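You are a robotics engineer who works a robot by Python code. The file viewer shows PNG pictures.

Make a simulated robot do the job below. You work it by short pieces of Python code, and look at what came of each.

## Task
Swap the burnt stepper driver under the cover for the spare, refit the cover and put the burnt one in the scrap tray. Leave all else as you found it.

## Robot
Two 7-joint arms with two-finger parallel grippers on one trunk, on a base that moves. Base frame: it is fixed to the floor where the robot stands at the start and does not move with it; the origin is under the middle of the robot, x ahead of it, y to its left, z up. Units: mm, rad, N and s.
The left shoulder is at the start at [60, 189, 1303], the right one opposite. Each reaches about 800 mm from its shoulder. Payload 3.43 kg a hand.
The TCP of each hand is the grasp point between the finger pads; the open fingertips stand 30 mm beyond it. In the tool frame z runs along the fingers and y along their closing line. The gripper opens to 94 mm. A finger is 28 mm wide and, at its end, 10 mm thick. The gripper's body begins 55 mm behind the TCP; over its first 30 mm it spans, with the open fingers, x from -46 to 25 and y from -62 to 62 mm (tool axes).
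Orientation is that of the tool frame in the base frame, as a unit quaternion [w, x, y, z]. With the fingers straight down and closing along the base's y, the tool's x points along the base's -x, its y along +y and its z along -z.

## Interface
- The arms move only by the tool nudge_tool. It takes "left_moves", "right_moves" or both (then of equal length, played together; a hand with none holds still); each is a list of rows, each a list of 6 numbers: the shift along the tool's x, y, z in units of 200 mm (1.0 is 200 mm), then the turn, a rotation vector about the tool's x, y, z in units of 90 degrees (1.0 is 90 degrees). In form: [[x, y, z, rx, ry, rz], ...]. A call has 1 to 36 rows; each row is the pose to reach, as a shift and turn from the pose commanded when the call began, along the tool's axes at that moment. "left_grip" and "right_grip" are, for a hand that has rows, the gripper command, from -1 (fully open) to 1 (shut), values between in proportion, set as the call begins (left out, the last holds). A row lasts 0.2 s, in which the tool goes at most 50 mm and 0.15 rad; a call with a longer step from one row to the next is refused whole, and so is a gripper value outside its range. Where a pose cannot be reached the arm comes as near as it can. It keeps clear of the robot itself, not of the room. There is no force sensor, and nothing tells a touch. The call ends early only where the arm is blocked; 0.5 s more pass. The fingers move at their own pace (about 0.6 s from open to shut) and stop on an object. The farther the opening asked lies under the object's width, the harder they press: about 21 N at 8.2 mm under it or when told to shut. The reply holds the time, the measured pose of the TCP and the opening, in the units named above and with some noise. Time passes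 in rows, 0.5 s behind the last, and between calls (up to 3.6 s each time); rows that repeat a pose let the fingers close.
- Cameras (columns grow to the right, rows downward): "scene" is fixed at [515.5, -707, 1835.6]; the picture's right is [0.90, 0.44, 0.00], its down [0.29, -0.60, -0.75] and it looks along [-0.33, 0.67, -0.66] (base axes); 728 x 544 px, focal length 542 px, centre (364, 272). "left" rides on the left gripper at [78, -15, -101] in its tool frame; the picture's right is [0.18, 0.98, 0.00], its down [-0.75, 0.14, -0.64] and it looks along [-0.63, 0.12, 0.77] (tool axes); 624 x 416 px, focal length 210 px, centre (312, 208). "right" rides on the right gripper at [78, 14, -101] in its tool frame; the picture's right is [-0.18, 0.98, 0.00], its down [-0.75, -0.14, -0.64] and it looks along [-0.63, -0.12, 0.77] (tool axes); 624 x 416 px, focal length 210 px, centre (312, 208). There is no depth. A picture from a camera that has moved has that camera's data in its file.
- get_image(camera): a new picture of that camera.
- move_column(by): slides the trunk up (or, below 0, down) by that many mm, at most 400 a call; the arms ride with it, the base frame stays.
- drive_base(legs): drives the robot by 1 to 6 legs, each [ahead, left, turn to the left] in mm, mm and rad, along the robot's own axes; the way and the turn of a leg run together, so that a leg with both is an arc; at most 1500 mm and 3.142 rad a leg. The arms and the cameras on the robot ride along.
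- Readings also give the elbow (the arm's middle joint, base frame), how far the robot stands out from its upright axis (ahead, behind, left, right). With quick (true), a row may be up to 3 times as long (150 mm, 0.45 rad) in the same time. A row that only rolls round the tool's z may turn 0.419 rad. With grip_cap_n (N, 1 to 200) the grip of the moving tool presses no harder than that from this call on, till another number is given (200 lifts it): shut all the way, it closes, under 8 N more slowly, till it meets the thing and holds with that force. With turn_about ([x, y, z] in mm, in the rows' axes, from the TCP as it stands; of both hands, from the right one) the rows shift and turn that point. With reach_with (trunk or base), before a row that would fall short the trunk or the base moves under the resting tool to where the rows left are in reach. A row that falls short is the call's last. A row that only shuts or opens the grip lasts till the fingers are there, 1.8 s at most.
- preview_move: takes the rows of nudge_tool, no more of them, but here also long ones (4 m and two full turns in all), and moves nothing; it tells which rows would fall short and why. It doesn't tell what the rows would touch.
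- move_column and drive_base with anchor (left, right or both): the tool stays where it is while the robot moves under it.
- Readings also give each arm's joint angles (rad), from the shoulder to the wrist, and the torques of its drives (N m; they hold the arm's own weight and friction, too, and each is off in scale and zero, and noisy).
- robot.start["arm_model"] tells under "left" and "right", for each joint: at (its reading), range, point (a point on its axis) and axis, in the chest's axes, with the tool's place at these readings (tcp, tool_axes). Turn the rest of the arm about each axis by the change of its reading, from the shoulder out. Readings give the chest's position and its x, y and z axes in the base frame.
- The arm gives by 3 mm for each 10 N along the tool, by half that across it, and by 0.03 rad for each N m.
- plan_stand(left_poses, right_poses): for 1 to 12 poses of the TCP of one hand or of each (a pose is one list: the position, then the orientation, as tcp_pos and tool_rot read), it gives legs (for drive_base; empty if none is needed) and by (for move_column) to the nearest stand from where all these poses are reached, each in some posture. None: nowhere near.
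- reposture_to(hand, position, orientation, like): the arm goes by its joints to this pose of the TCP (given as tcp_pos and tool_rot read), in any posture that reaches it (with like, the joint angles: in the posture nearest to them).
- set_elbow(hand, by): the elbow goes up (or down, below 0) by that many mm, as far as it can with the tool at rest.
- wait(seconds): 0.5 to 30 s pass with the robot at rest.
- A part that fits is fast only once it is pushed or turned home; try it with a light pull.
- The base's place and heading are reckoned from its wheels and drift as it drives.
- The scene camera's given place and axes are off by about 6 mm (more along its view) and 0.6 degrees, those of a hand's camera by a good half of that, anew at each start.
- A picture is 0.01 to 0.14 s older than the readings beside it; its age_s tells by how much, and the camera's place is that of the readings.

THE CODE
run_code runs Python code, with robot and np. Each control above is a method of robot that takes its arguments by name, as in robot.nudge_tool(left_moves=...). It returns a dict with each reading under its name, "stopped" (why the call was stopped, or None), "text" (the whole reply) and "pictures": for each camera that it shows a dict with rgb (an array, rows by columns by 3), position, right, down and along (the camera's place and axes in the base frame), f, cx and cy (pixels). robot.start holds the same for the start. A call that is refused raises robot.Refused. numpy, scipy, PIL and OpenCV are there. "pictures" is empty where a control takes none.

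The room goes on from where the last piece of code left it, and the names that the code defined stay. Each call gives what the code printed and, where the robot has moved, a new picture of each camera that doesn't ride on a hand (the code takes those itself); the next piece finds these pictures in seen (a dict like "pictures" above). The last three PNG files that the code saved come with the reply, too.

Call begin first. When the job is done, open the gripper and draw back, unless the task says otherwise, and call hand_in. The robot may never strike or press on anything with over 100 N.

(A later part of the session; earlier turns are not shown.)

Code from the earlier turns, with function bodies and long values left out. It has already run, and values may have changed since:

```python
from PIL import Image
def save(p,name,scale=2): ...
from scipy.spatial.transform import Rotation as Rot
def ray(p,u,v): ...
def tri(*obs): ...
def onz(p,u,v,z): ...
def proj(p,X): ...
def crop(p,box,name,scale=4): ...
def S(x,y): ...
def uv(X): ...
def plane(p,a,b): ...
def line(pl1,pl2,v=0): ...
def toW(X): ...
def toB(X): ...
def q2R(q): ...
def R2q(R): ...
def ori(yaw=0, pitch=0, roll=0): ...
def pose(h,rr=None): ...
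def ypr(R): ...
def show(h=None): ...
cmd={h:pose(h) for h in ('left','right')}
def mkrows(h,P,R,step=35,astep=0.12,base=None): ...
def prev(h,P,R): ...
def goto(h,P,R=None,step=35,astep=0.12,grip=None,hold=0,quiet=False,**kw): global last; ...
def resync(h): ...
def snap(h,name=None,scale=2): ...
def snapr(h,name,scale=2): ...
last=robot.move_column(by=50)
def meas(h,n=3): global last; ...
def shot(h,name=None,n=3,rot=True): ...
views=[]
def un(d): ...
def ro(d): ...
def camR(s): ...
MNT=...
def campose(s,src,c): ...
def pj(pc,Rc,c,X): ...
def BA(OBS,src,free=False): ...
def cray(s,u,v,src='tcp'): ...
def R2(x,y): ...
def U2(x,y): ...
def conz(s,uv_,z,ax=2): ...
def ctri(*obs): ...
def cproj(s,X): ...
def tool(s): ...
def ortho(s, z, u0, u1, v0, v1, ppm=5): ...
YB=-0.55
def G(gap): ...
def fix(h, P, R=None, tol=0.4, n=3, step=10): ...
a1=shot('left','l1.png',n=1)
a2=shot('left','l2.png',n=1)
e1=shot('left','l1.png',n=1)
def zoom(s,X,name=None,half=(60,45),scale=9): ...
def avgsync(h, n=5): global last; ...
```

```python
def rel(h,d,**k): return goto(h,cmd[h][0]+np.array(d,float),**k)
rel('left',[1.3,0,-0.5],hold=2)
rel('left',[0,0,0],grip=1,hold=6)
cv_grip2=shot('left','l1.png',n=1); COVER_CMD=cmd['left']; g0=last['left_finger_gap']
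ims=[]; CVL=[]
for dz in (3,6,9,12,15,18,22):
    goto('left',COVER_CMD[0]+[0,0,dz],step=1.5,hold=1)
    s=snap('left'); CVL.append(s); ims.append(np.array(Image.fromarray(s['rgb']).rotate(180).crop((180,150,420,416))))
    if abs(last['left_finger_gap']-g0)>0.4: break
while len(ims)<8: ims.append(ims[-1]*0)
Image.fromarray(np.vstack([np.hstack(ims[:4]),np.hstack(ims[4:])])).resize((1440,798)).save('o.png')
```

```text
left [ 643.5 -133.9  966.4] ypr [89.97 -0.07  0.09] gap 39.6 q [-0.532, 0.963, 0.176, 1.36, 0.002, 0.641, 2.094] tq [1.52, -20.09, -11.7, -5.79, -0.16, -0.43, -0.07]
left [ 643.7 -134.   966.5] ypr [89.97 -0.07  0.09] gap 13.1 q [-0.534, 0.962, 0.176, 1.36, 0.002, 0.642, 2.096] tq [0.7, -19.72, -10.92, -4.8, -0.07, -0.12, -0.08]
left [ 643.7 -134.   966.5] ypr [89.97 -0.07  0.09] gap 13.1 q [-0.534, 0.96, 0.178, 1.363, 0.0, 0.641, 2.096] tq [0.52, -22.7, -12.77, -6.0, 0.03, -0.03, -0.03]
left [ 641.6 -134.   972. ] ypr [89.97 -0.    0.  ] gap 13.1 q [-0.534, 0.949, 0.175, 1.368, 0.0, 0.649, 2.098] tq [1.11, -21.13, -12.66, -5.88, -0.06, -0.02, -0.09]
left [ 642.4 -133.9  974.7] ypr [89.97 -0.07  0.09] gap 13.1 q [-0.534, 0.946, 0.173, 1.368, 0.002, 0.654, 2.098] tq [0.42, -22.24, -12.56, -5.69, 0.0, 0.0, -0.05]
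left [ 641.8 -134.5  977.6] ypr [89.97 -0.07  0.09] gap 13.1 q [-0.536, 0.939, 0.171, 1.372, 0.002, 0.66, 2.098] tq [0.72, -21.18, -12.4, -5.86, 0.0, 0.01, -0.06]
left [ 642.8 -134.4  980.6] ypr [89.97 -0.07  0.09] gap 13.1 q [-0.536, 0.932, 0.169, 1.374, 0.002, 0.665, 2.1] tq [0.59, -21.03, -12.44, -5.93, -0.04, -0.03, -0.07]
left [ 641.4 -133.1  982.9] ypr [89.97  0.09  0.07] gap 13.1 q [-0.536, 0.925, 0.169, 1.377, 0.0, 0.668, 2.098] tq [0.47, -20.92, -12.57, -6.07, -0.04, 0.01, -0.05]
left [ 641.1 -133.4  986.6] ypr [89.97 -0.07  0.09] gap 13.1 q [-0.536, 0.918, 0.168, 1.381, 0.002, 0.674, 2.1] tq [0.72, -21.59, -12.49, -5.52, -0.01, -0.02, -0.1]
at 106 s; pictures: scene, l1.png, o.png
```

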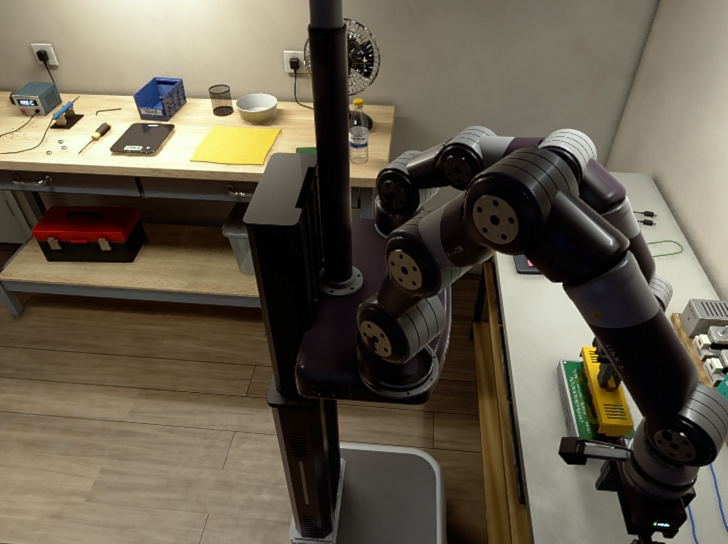

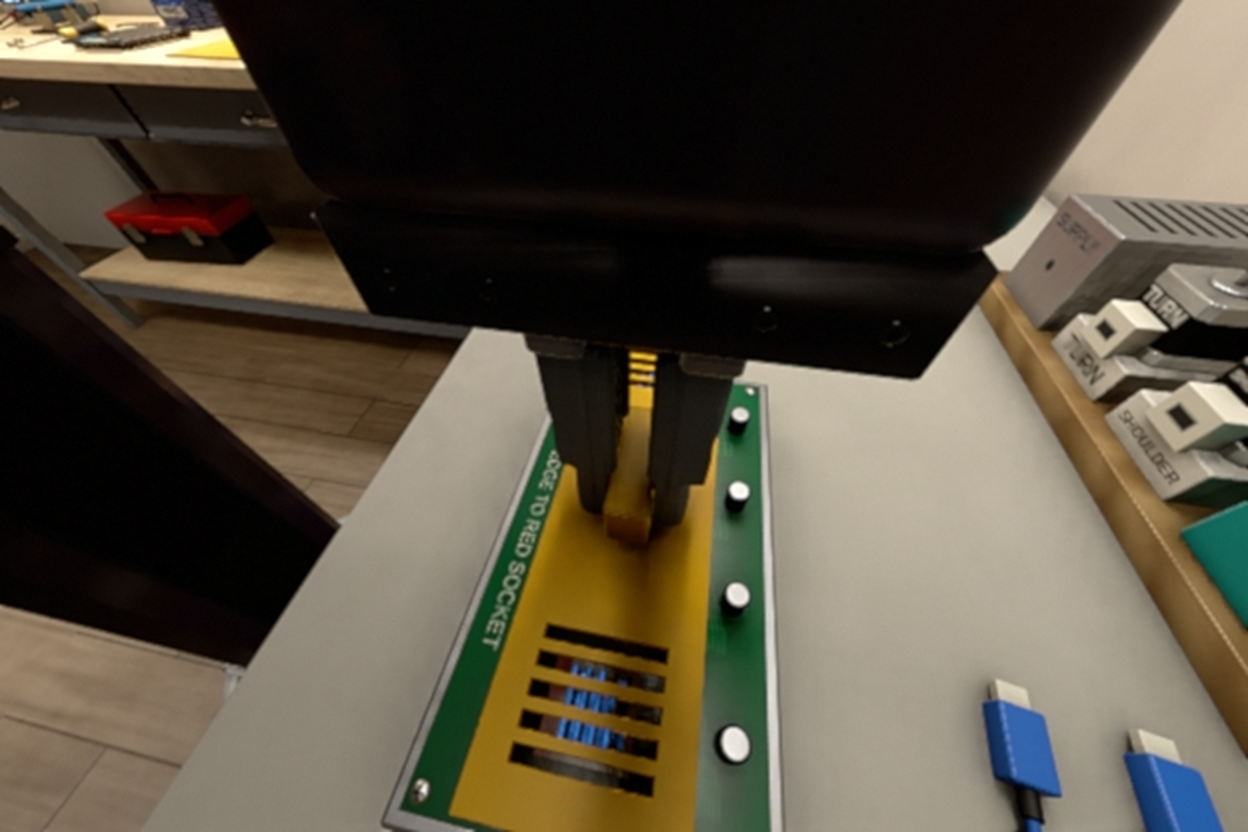

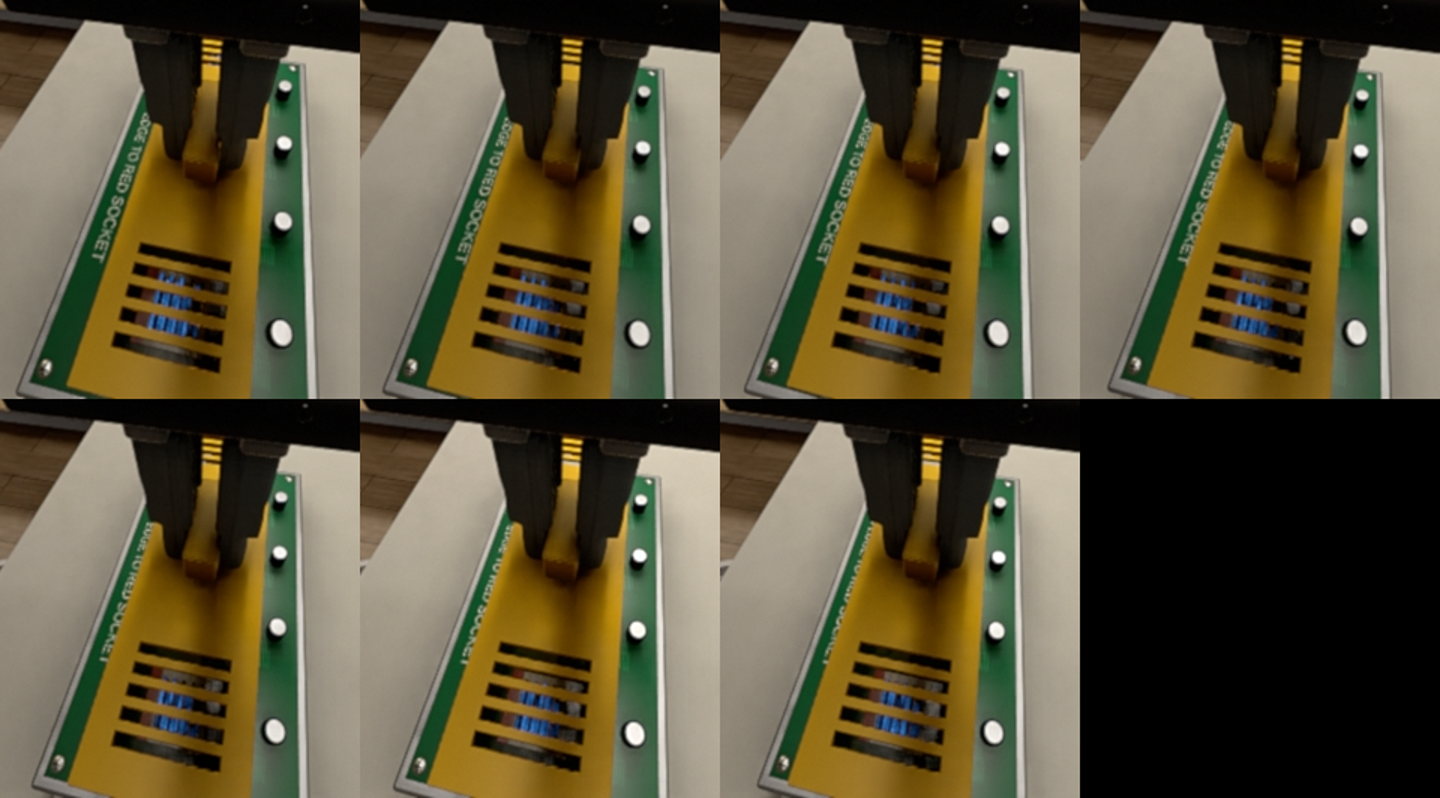

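```python
def held(g0,tol=0.5): 
    ok=abs(last['left_finger_gap']-g0)<tol
    if not ok: print('GAP CHANGED',last['left_finger_gap'])
    return ok
ok=True
for dz in (30,42,58):
    goto('left',COVER_CMD[0]+[0,0,dz],step=3,hold=1)
    CVL.append(snap('left'))
    if not held(g0): ok=False; break
s=shot('left','l1.png',n=1)
if ok:
    goto('left',[690,120,1024],step=14,hold=1); held(g0)
    s=shot('left','l2.png',n=1)
```

```text
left [ 642.1 -134.1  996.4] ypr [89.97 -0.07  0.09] gap 13.1 q [-0.536, 0.897, 0.164, 1.391, 0.0, 0.688, 2.098] tq [0.51, -20.67, -12.41, -6.19, -0.03, 0.0, -0.05]
left [ 642.2 -132.3 1008.4] ypr [89.97 -0.07  0.09] gap 13.1 q [-0.532, 0.874, 0.157, 1.398, 0.0, 0.71, 2.096] tq [0.88, -21.83, -12.58, -5.94, -0.08, -0.02, -0.08]
left [ 641.8 -133.9 1024.1] ypr [89.97 -0.07  0.09] gap 13.1 q [-0.534, 0.845, 0.148, 1.408, 0.0, 0.74, 2.098] tq [0.73, -20.86, -12.54, -6.37, -0.03, -0.04, -0.11]
left [ 688.1  122.  1023.2] ypr [89.97 -0.07  0.09] gap 13.1 q [0.021, 0.773, 0.199, 1.485, 0.002, 0.684, 1.543] tq [0.01, -20.72, -11.79, -5.56, -0.09, -0.13, -0.05]
at 115 s; pictures: scene, l1.png, l2.png
```

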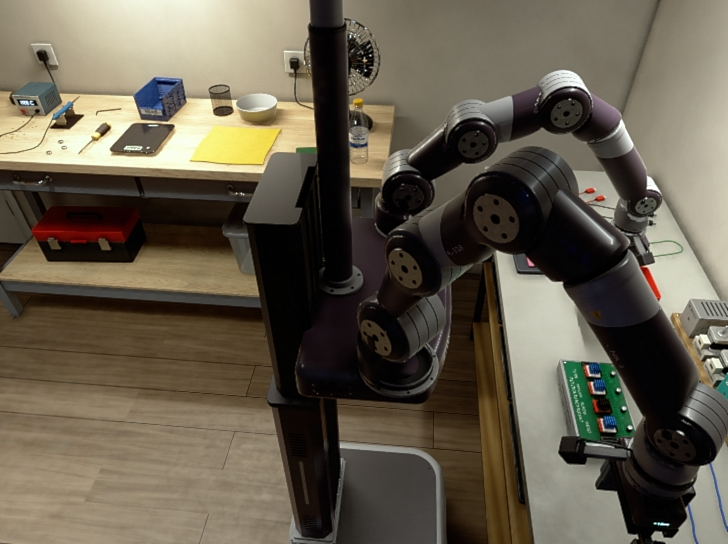

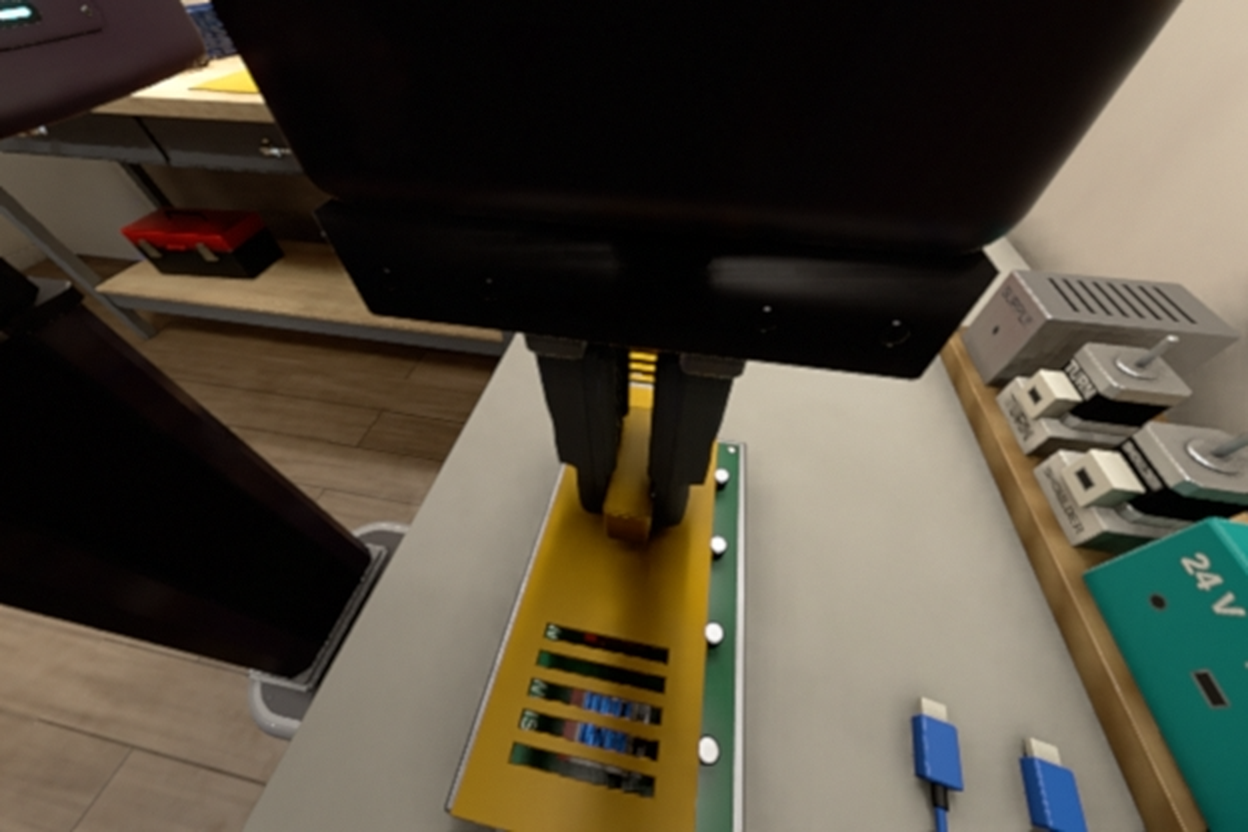

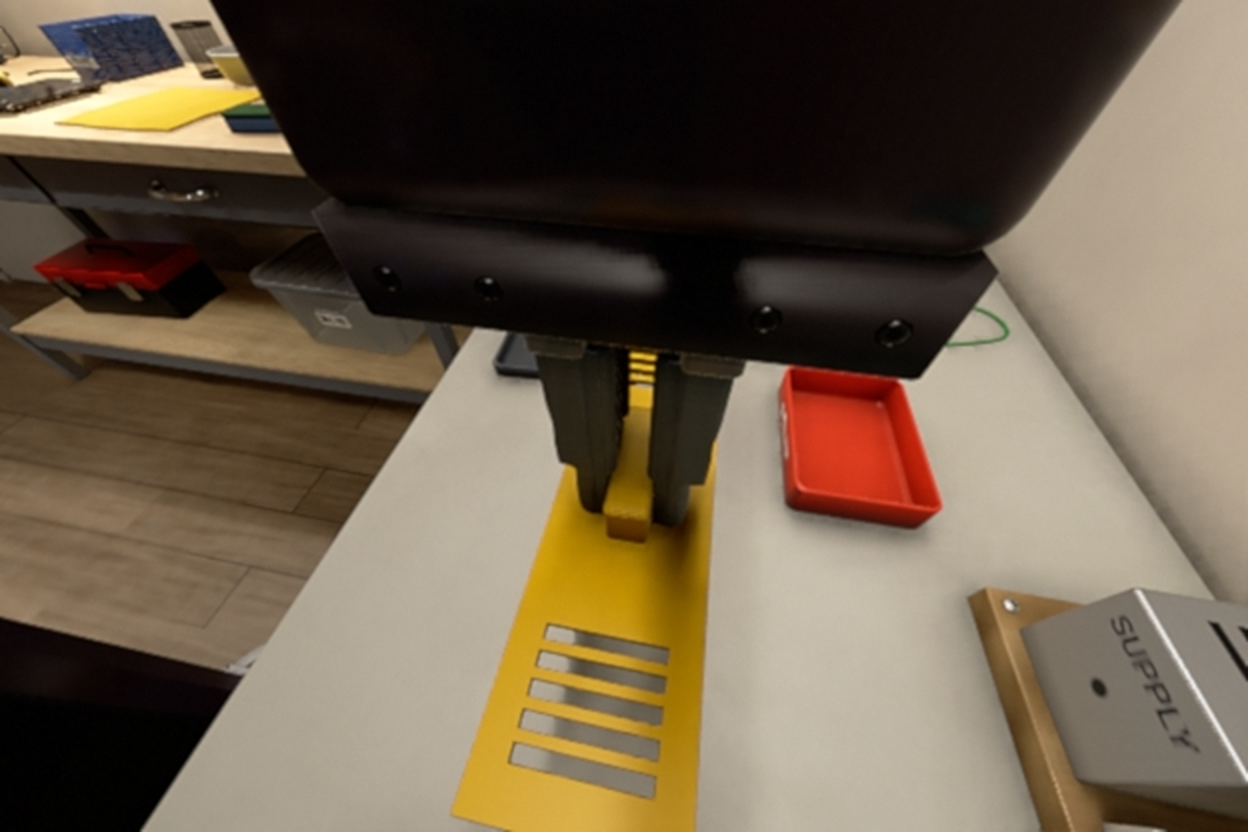

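```python
resync('right')
print(prev('right',[520,-150,1000],ori(45,15)))
goto('right',[510,-250,1060],ori(30,5),quiet=True)
goto('right',[530,-110,985],ori(50,18),hold=1)
goto('left',[700,120,950],step=10,hold=1); held(g0)
s=shot('right','r1.png',n=1)
```

```text
every row is in reach
right [ 529.9 -107.1  985.1] ypr [50.05 17.75  0.09] gap 94.2 q [-0.403, -0.094, 1.346, 1.501, 0.916, 0.175, -1.354] tq [0.36, -8.95, -9.02, -3.38, 0.15, 0.02, 0.01]
left [698.2 119.8 950.6] ypr [89.97 -0.07  0.09] gap 13.1 q [0.016, 0.958, 0.23, 1.363, 0.0, 0.588, 1.548] tq [0.87, -21.52, -12.33, -5.02, -0.03, 0.02, -0.09]
at 122 s; pictures: scene, r1.png
```

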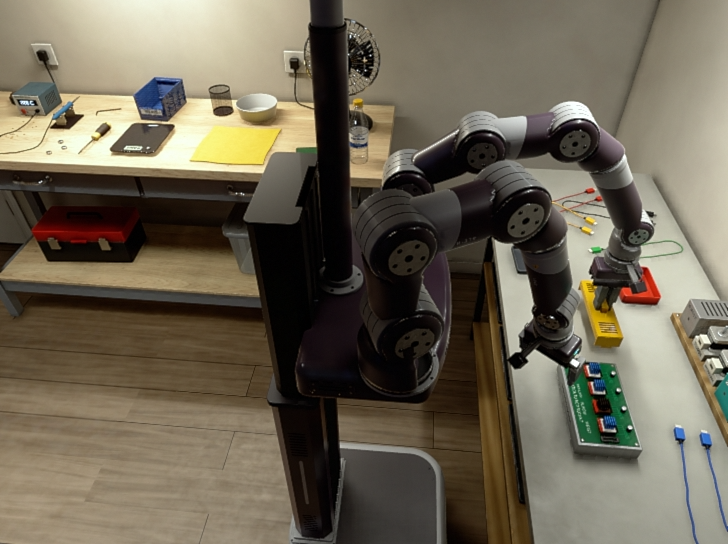

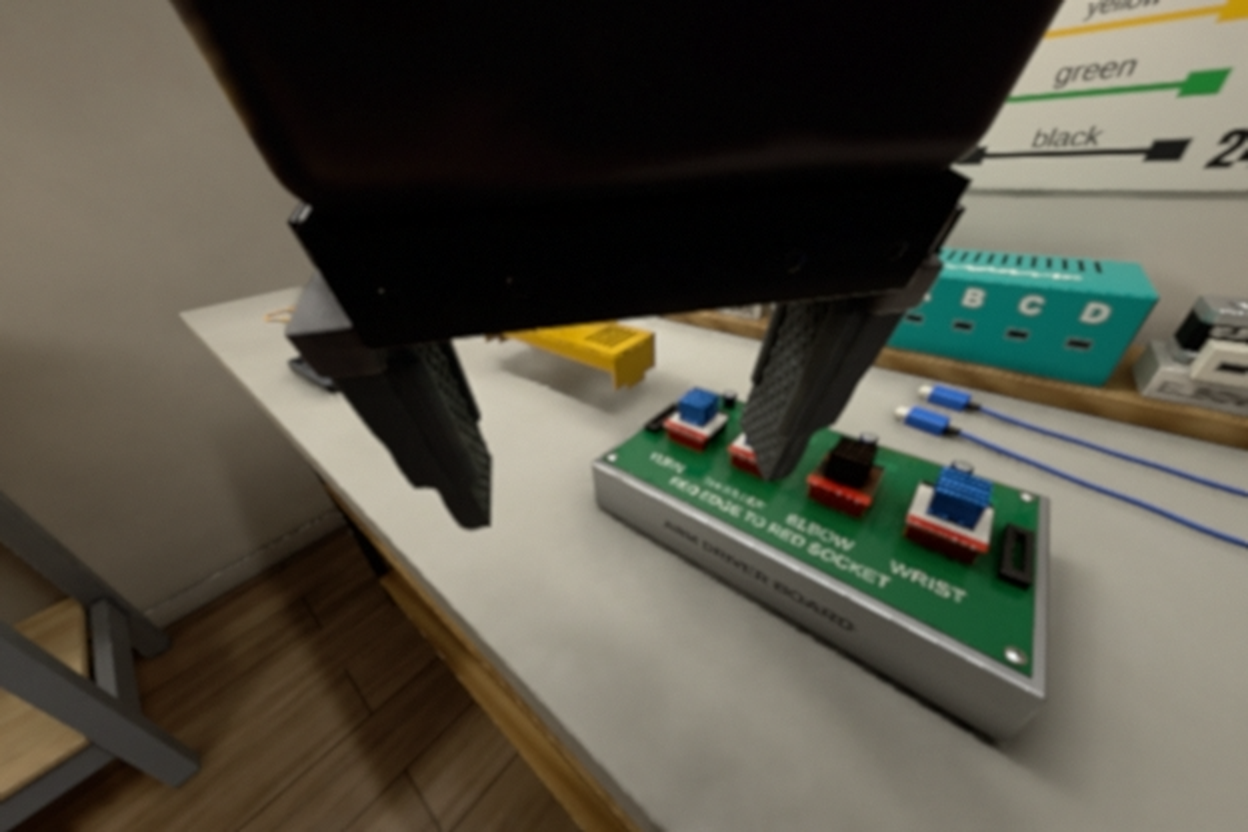

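```python
AM=robot.start['arm_model']
def jac(h,rr=None):
    rr=rr or last; m=AM[h]; q=np.array(rr[h+'_joint angles'])-np.array(m['at'])
    P=np.array(m['point'],float); A=np.array(m['axis'],float); t=np.array(m['tcp'],float); TA=np.array(m['tool_axes'],float)
    for i in range(7):
        R=Rot.from_rotvec(A[i]/np.linalg.norm(A[i])*q[i]).as_matrix()
        P[i+1:]=(P[i+1:]-P[i])@R.T+P[i]; A[i+1:]=A[i+1:]@R.T; t=R@(t-P[i])+P[i]
    return np.array([np.cross(A[i],(t-P[i])/1000) for i in range(7)]),A,t
def tq(h,n=3):
    global last
    T=[np.array(last[h+'_joint torques'])]
    for i in range(n-1): last=robot.wait(seconds=0.5); T.append(last[h+'_joint torques'])
    return np.mean(T,0)
def force(h,T,T0):
    J,A,t=jac(h); w=1/np.array([.35,.5,.4,.3,.06,.06,.06])
    return np.linalg.lstsq(J*w[:,None],-(T-T0)*w,rcond=None)[0]   # force on the tool (u,v,z)
goto('left',[700,120,940],step=4,hold=1); T0=tq('left',4)
for z in np.arange(938,920,-1.5):
    goto('left',[700,120,z],step=1.5,hold=1,quiet=True); T=tq('left',3); F=force('left',T,T0)
    print(z,pose('left')[0],F,last['left_finger_gap'])
    if F[2]>3.5: break
s=shot('right','r1.png',n=1); cv_tab=shot('left','l1.png',n=1)
```

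```text
left [699.6 119.4 940.5] ypr [89.97 -0.07  0.09] gap 13.1 q [0.016, 0.983, 0.234, 1.349, 0.0, 0.576, 1.548] tq [1.14, -20.77, -11.9, -5.53, -0.05, -0.09, -0.14]
938.0 [698.32 121.9  937.8 ] [-0.09  0.18  0.18] 13.1
936.5 [698.98 120.17 936.3 ] [-0.08  0.02  0.17] 13.1
935.0 [696.91 119.75 934.9 ] [ 0.1   0.12 -0.07] 13.1
933.5 [699.27 119.22 932.2 ] [-0.01  0.1   0.11] 13.1
932.0 [698.11 119.53 932.1 ] [-0.    0.08 -0.05] 13.1
930.5 [697.21 121.45 930.1 ] [0.01 0.13 0.01] 13.1
929.0 [697.54 119.42 928.9 ] [-0.03  0.27  1.04] 13.1
927.5 [697.8  118.37 928.4 ] [-1.34 -0.63  6.71] 13.1
at 138 s; pictures: scene, r1.png, l1.png
```

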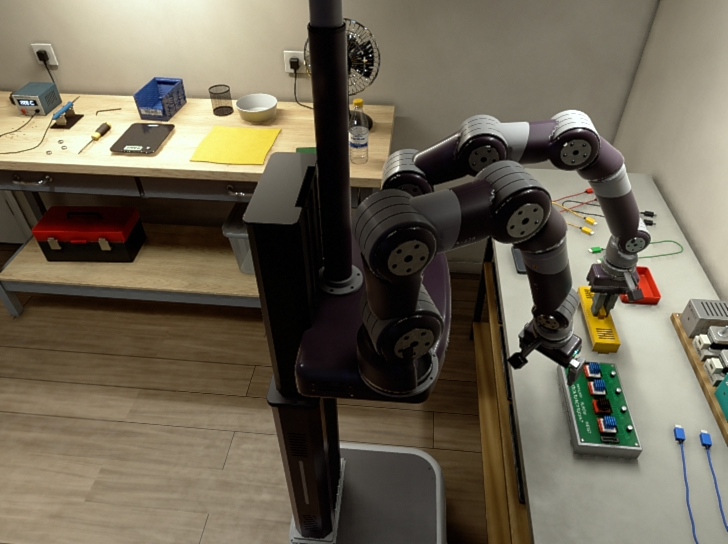

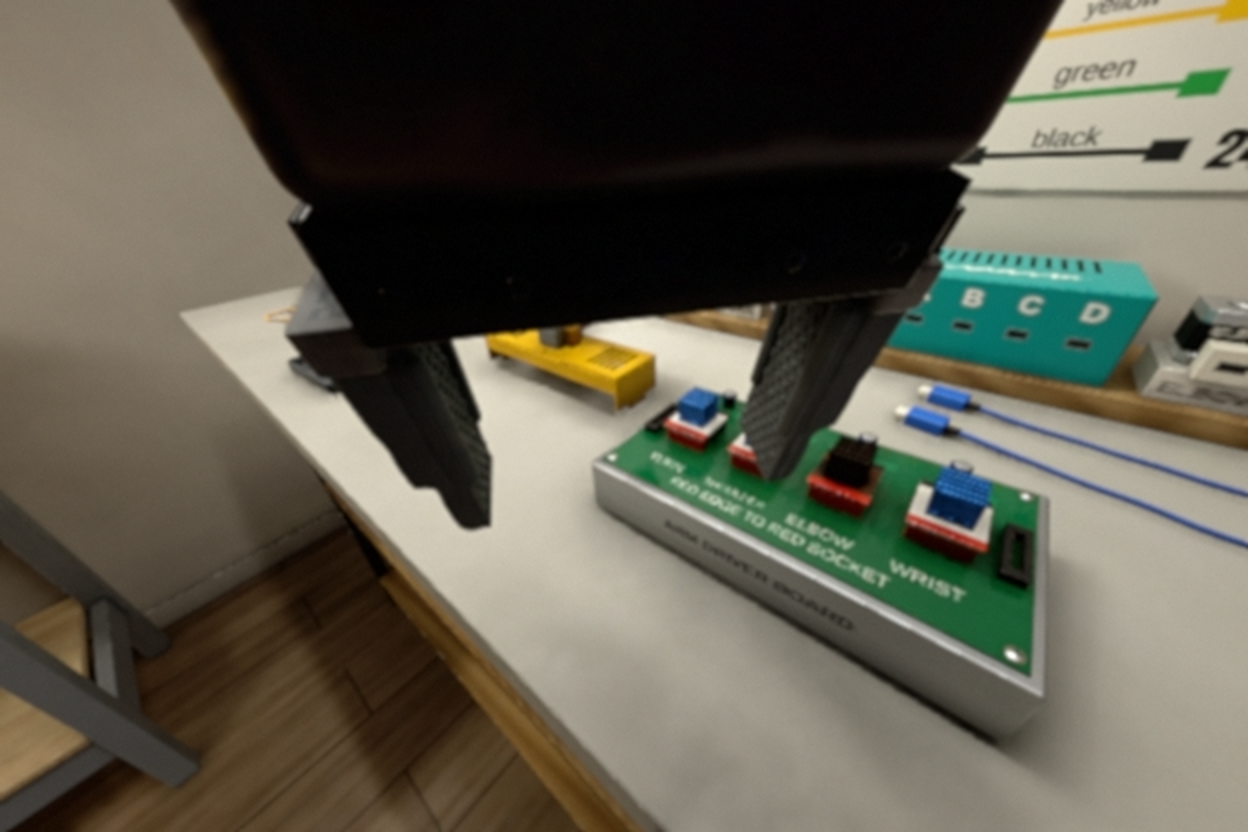

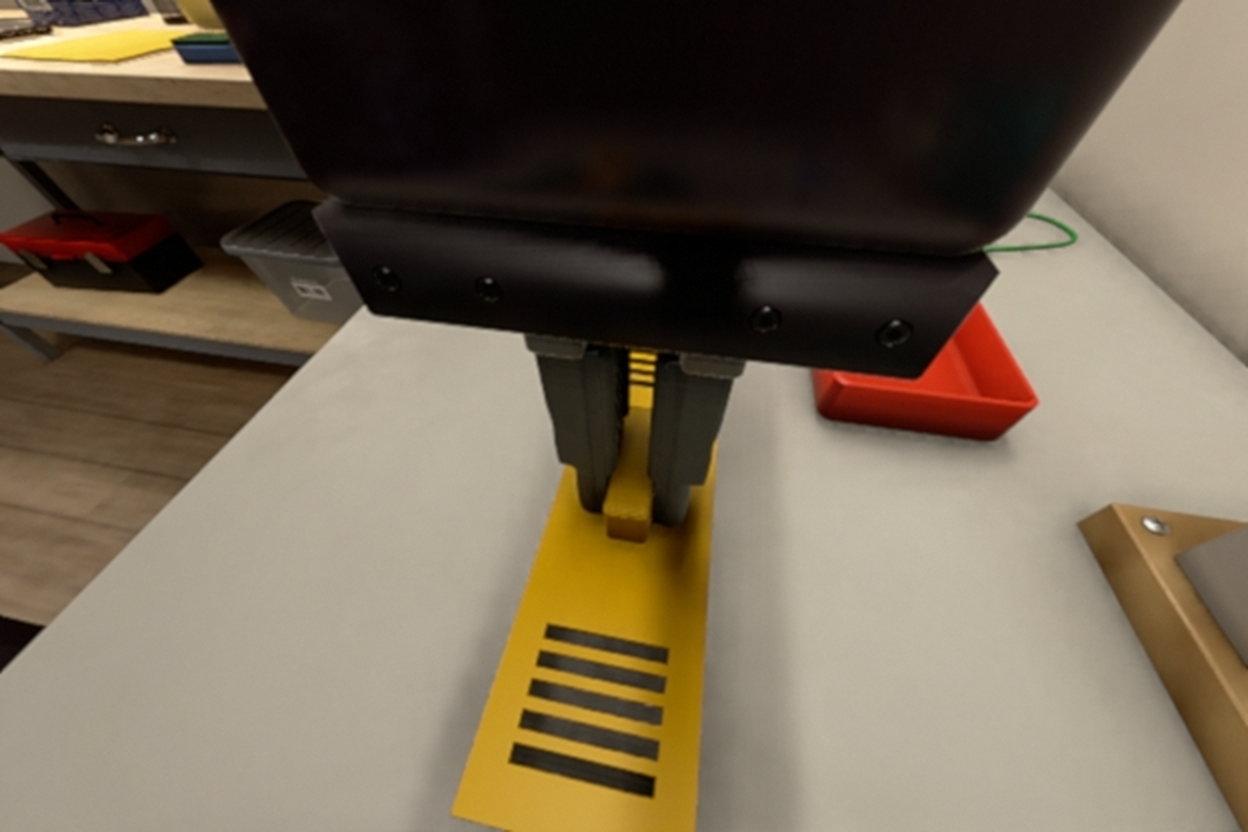

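```python
goto('left',[700,120,928.8],step=1.5,hold=1,quiet=True); COVER_PARK=cmd['left']
rel('left',[0,0,0],grip=G(45),hold=5)
cv_rel=snap('left')
goto('left',[700,120,1010],step=15,hold=1)
s=shot('left','l3.png',n=1)
goto('right',[520,-400,1060],ori(30,5))
D=[]
goto('left',[660,-133,985],ori(0),grip=-1,hold=1); D.append(shot('left','l1.png',n=1))
goto('left',[642,-155,975],ori(90+YB),hold=1); D.append(shot('left','l2.png',n=1))
```

```text
left [699.1 121.4 928.7] ypr [89.97  0.03  0.16] gap 45.0 q [0.017, 1.011, 0.237, 1.33, 0.0, 0.565, 1.548] tq [0.67, -21.15, -11.8, -4.82, -0.04, -0.03, -0.08]
left [ 697.6  120.6 1008.8] ypr [89.97  0.09  0.07] gap 45.0 q [0.016, 0.826, 0.208, 1.422, 0.0, 0.686, 1.548] tq [0.6, -19.72, -12.35, -5.8, -0.09, 0.03, -0.04]
right [ 518.8 -399.6 1061.2] ypr [30.16  5.22  0.35] gap 94.2 q [0.485, 0.033, 0.829, 1.791, 0.182, 0.452, -1.169] tq [-0.2, -8.58, -8.97, -3.42, -0.01, -0.04, 0.03]
left [ 658.  -132.7  985. ] ypr [ 0.32 -0.    0.  ] gap 94.1 q [-0.518, 0.965, 0.201, 1.269, 0.003, 0.705, 0.515] tq [0.73, -21.99, -12.38, -5.49, -0.03, -0.03, -0.11]
left [ 642.3 -155.1  975.8] ypr [89.81  0.07 -0.09] gap 94.1 q [-0.574, 0.969, 0.229, 1.26, -0.002, 0.682, 2.14] tq [0.3, -20.98, -12.77, -5.92, -0.1, 0.02, -0.04]
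at 153 s; pictures: scene, l3.png, l1.png, l2.png
```

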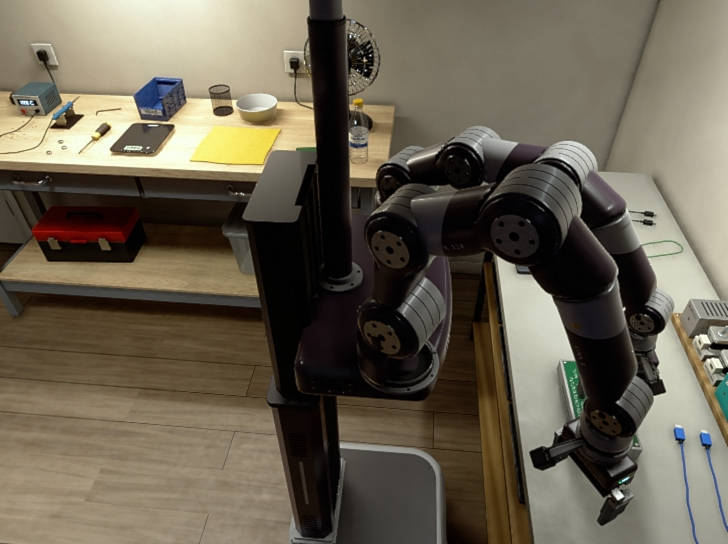

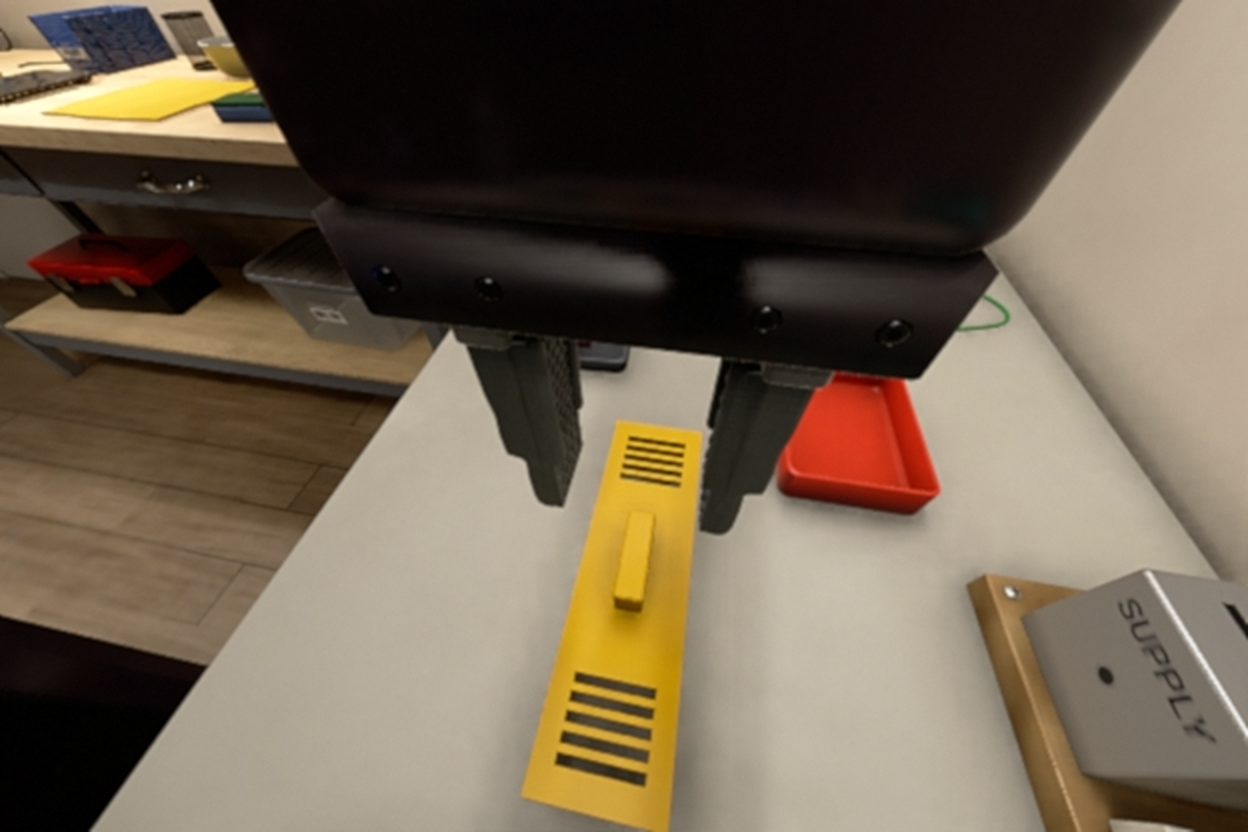

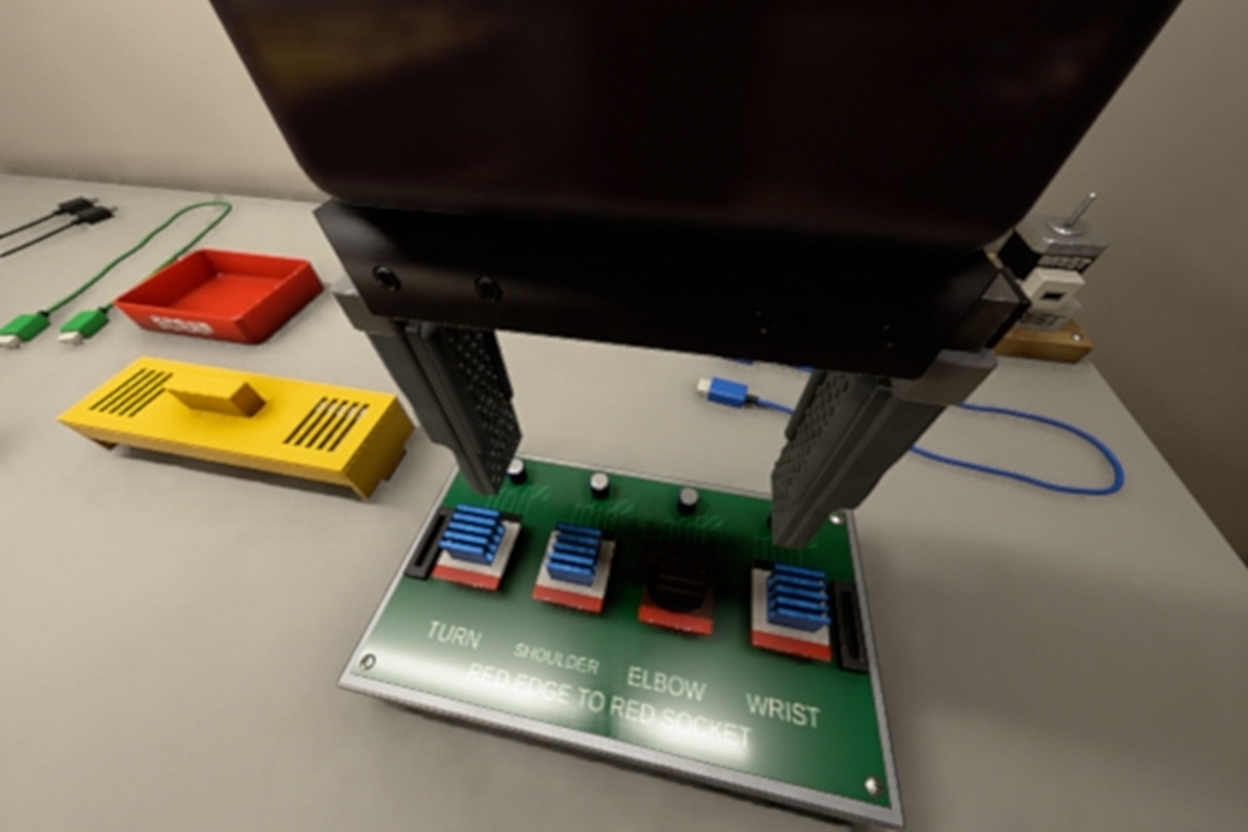

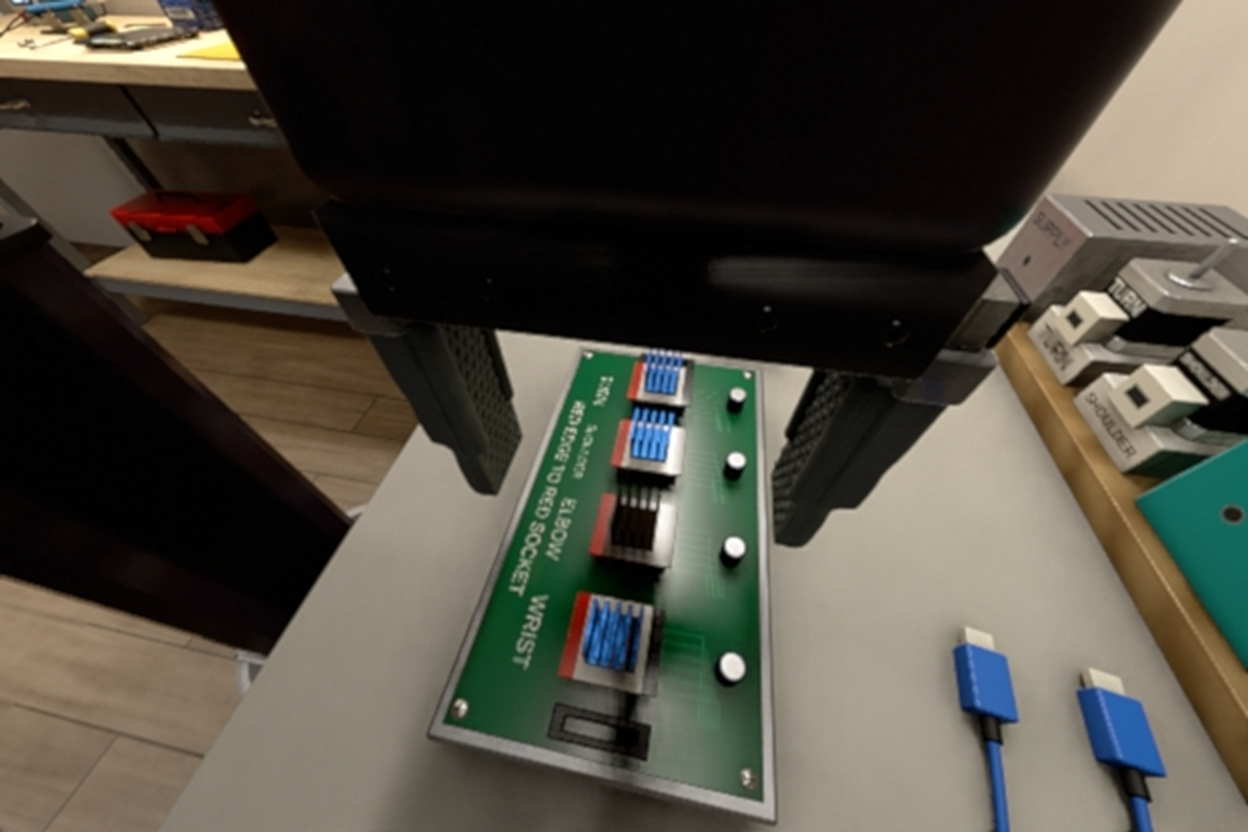

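```python
goto('left',[645,-140,985],ori(0),quiet=True)
goto('left',[642,-140,975],ori(-90+YB),hold=1); D.append(shot('left',n=1))
goto('left',[610,-150,980],ori(0),quiet=True)
goto('left',[590,-155,945],ori(0,12),hold=1); D.append(shot('left','l1.png',n=1))
def grid(ims,nc,name):
    ims=[np.array(i) for i in ims]
    while len(ims)%nc: ims.append(ims[0]*0)
    Image.fromarray(np.vstack([np.hstack(ims[i:i+nc]) for i in range(0,len(ims),nc)])).save(name)
grid([zoom(s,[642,-155,912],half=(50,40),scale=7) for s in D],2,'z.png')
Image.fromarray(np.vstack([ortho(s,910,612,672,-235,-30,6) for s in D[:3]])).save('o.png')
```

```text
left [ 642.  -141.1  974.5] ypr [-90.13   0.03   0.16] gap 94.1 q [-0.55, 0.932, 0.272, 1.272, -0.002, 0.663, -1.028] tq [0.75, -21.79, -12.03, -5.03, -0.07, -0.1, 0.01]
left [ 589.9 -155.7  943.6] ypr [ 0.35 11.99 -0.15] gap 94.1 q [-0.696, 0.78, 0.48, 1.471, -0.497, 0.279, 1.164] tq [0.49, -18.35, -11.58, -4.64, -0.04, -0.09, -0.16]
at 165 s; pictures: scene, l1.png, z.png, o.png
```

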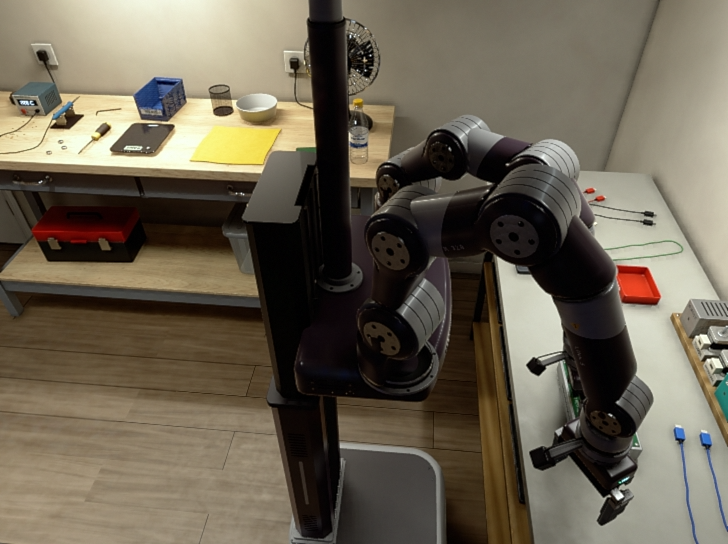

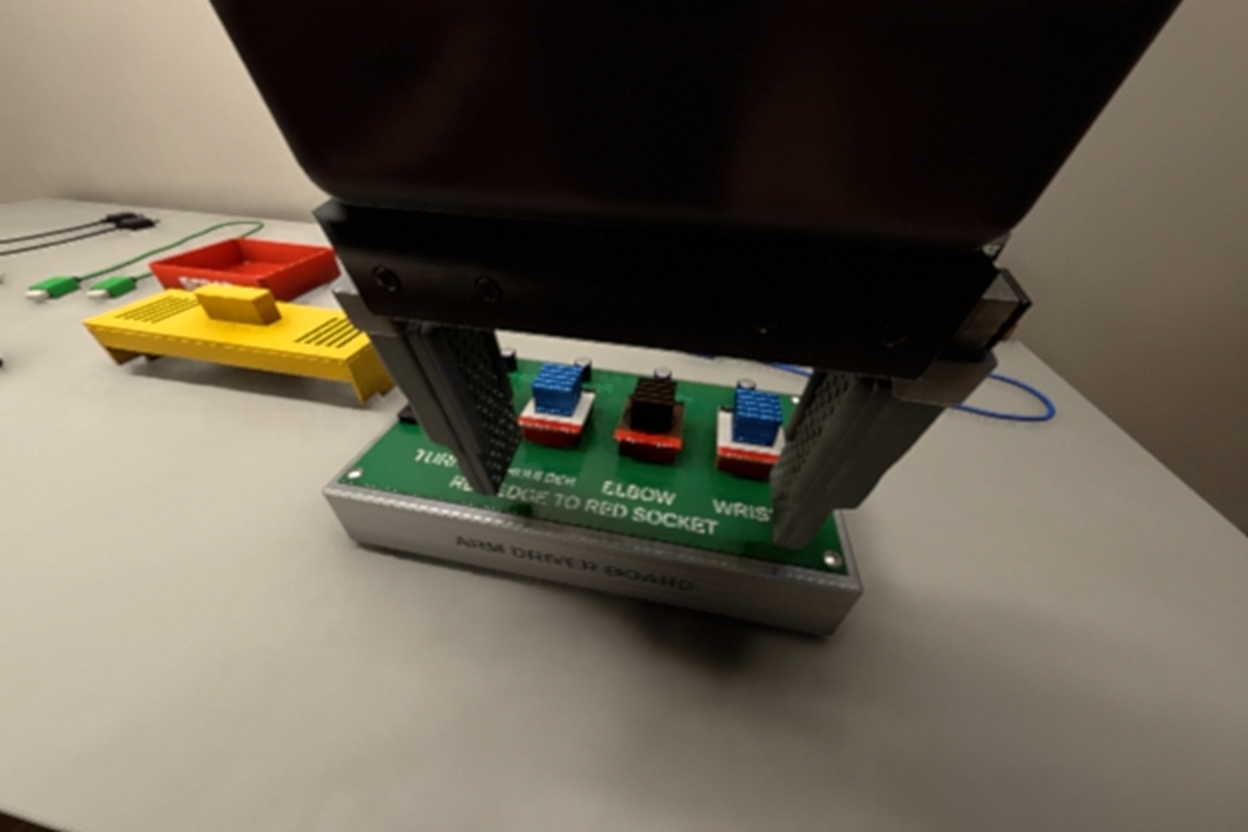

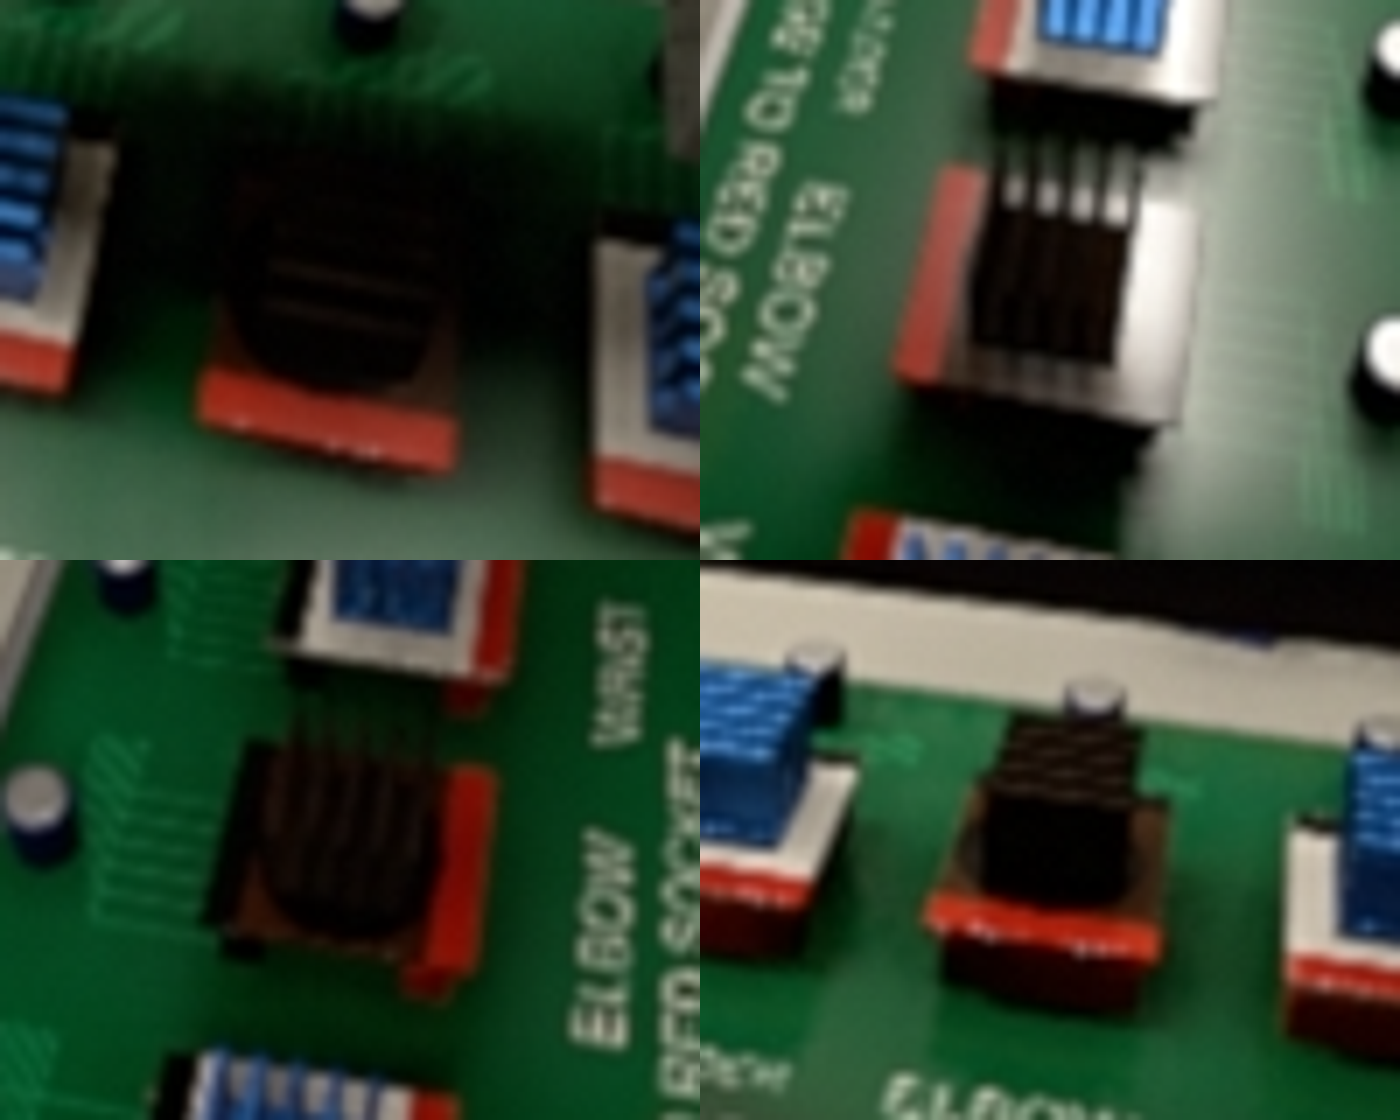

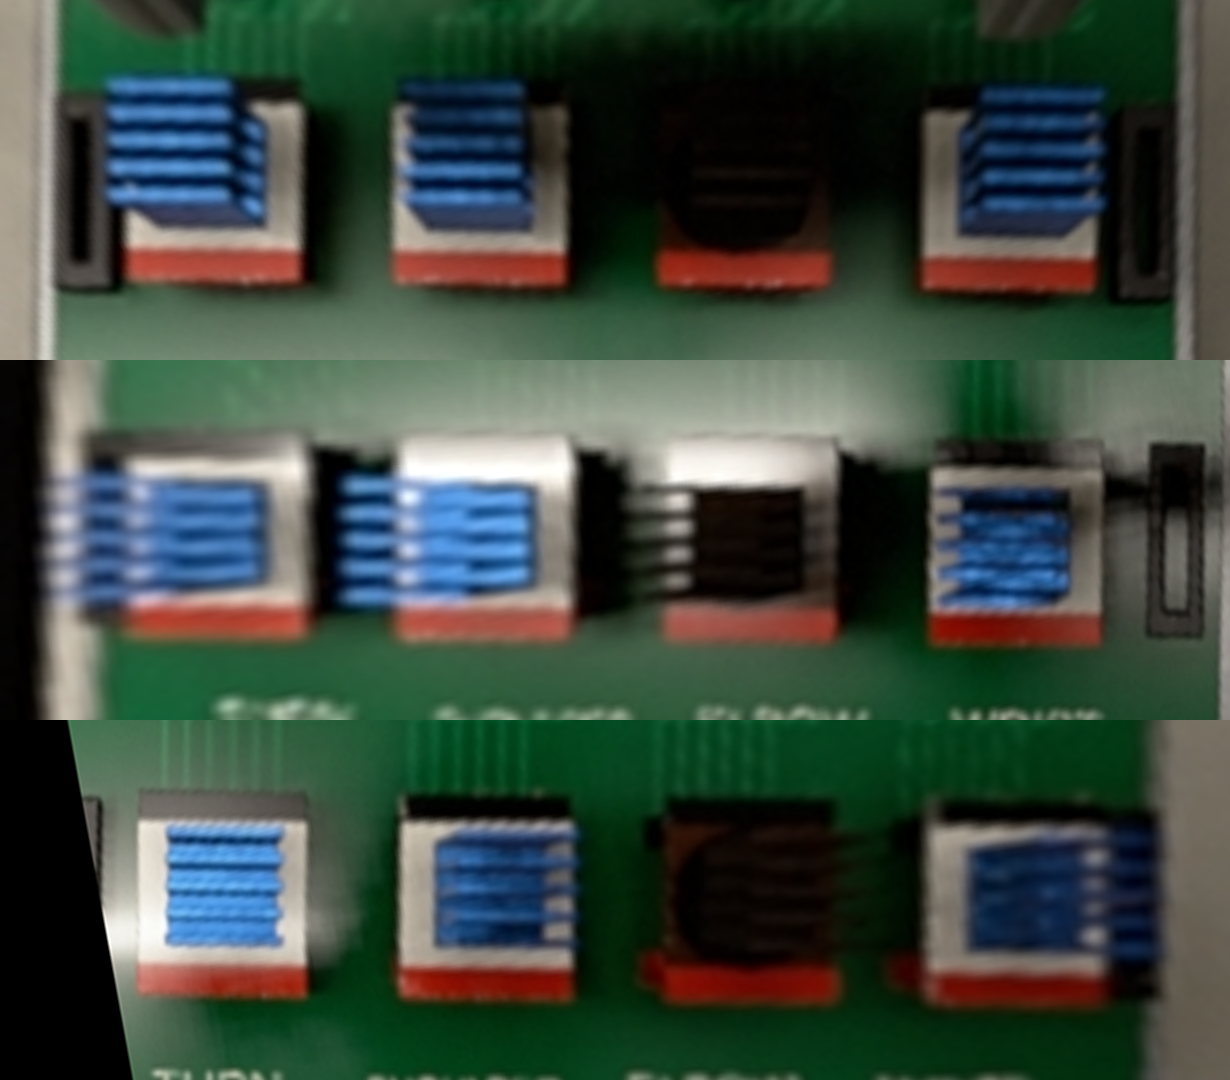

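```python
goto('left',[620,-155,990],ori(0),quiet=True,grip=G(38))
goto('left',[642,-155,975],ori(90+YB),hold=1)
P=[];Rs=[]
for d in ([0,0,-4],[0,0,-4],[0,0,-4],[0,0,-3]):
    rel('left',d,step=4,hold=1,quiet=True); p,R=pose('left'); P.append(p-cmd['left'][0]); Rs.append(ypr(R))
    s=snap('left'); P.append(s['position']-R@MNT['left'][0]-cmd['left'][0])
print(np.array(P),np.mean(P,0),np.mean(Rs,0))
cmd['left']=(cmd['left'][0]+np.mean(P,0),ori(*np.mean(Rs,0)))
goto('left',[641.9,-155,958],ori(90+YB),step=4,hold=2)
s=shot('left','l1.png',n=1); zoom(s,[642,-155,915],'z.png',half=(70,60),scale=8)
```

```text
left [ 640.7 -154.8  975.2] ypr [89.55 -0.04  0.25] gap 37.9 q [-0.574, 0.976, 0.206, 1.271, 0.002, 0.689, 2.131] tq [0.27, -21.66, -12.23, -5.54, -0.1, -0.07, -0.11]
[[ 0.28  0.53 -0.2 ]
 [-0.4   1.08 -2.38]
 [-0.06 -0.42 -0.6 ]
 [-0.64 -1.05 -0.29]
 [-0.3  -1.07 -1.1 ]
 [ 0.22 -0.73  0.01]
 [-2.12 -1.69  0.  ]
 [ 0.19 -0.87 -0.12]] [-0.36 -0.53 -0.59] [89.97  0.26 -0.27]
left [ 641.1 -153.6  958.3] ypr [89.46 -0.36  0.31] gap 37.9 q [-0.569, 1.009, 0.215, 1.253, 0.012, 0.663, 2.115] tq [0.52, -22.34, -12.1, -5.13, -0.08, -0.09, -0.08]
at 173 s; pictures: scene, l1.png, z.png
```

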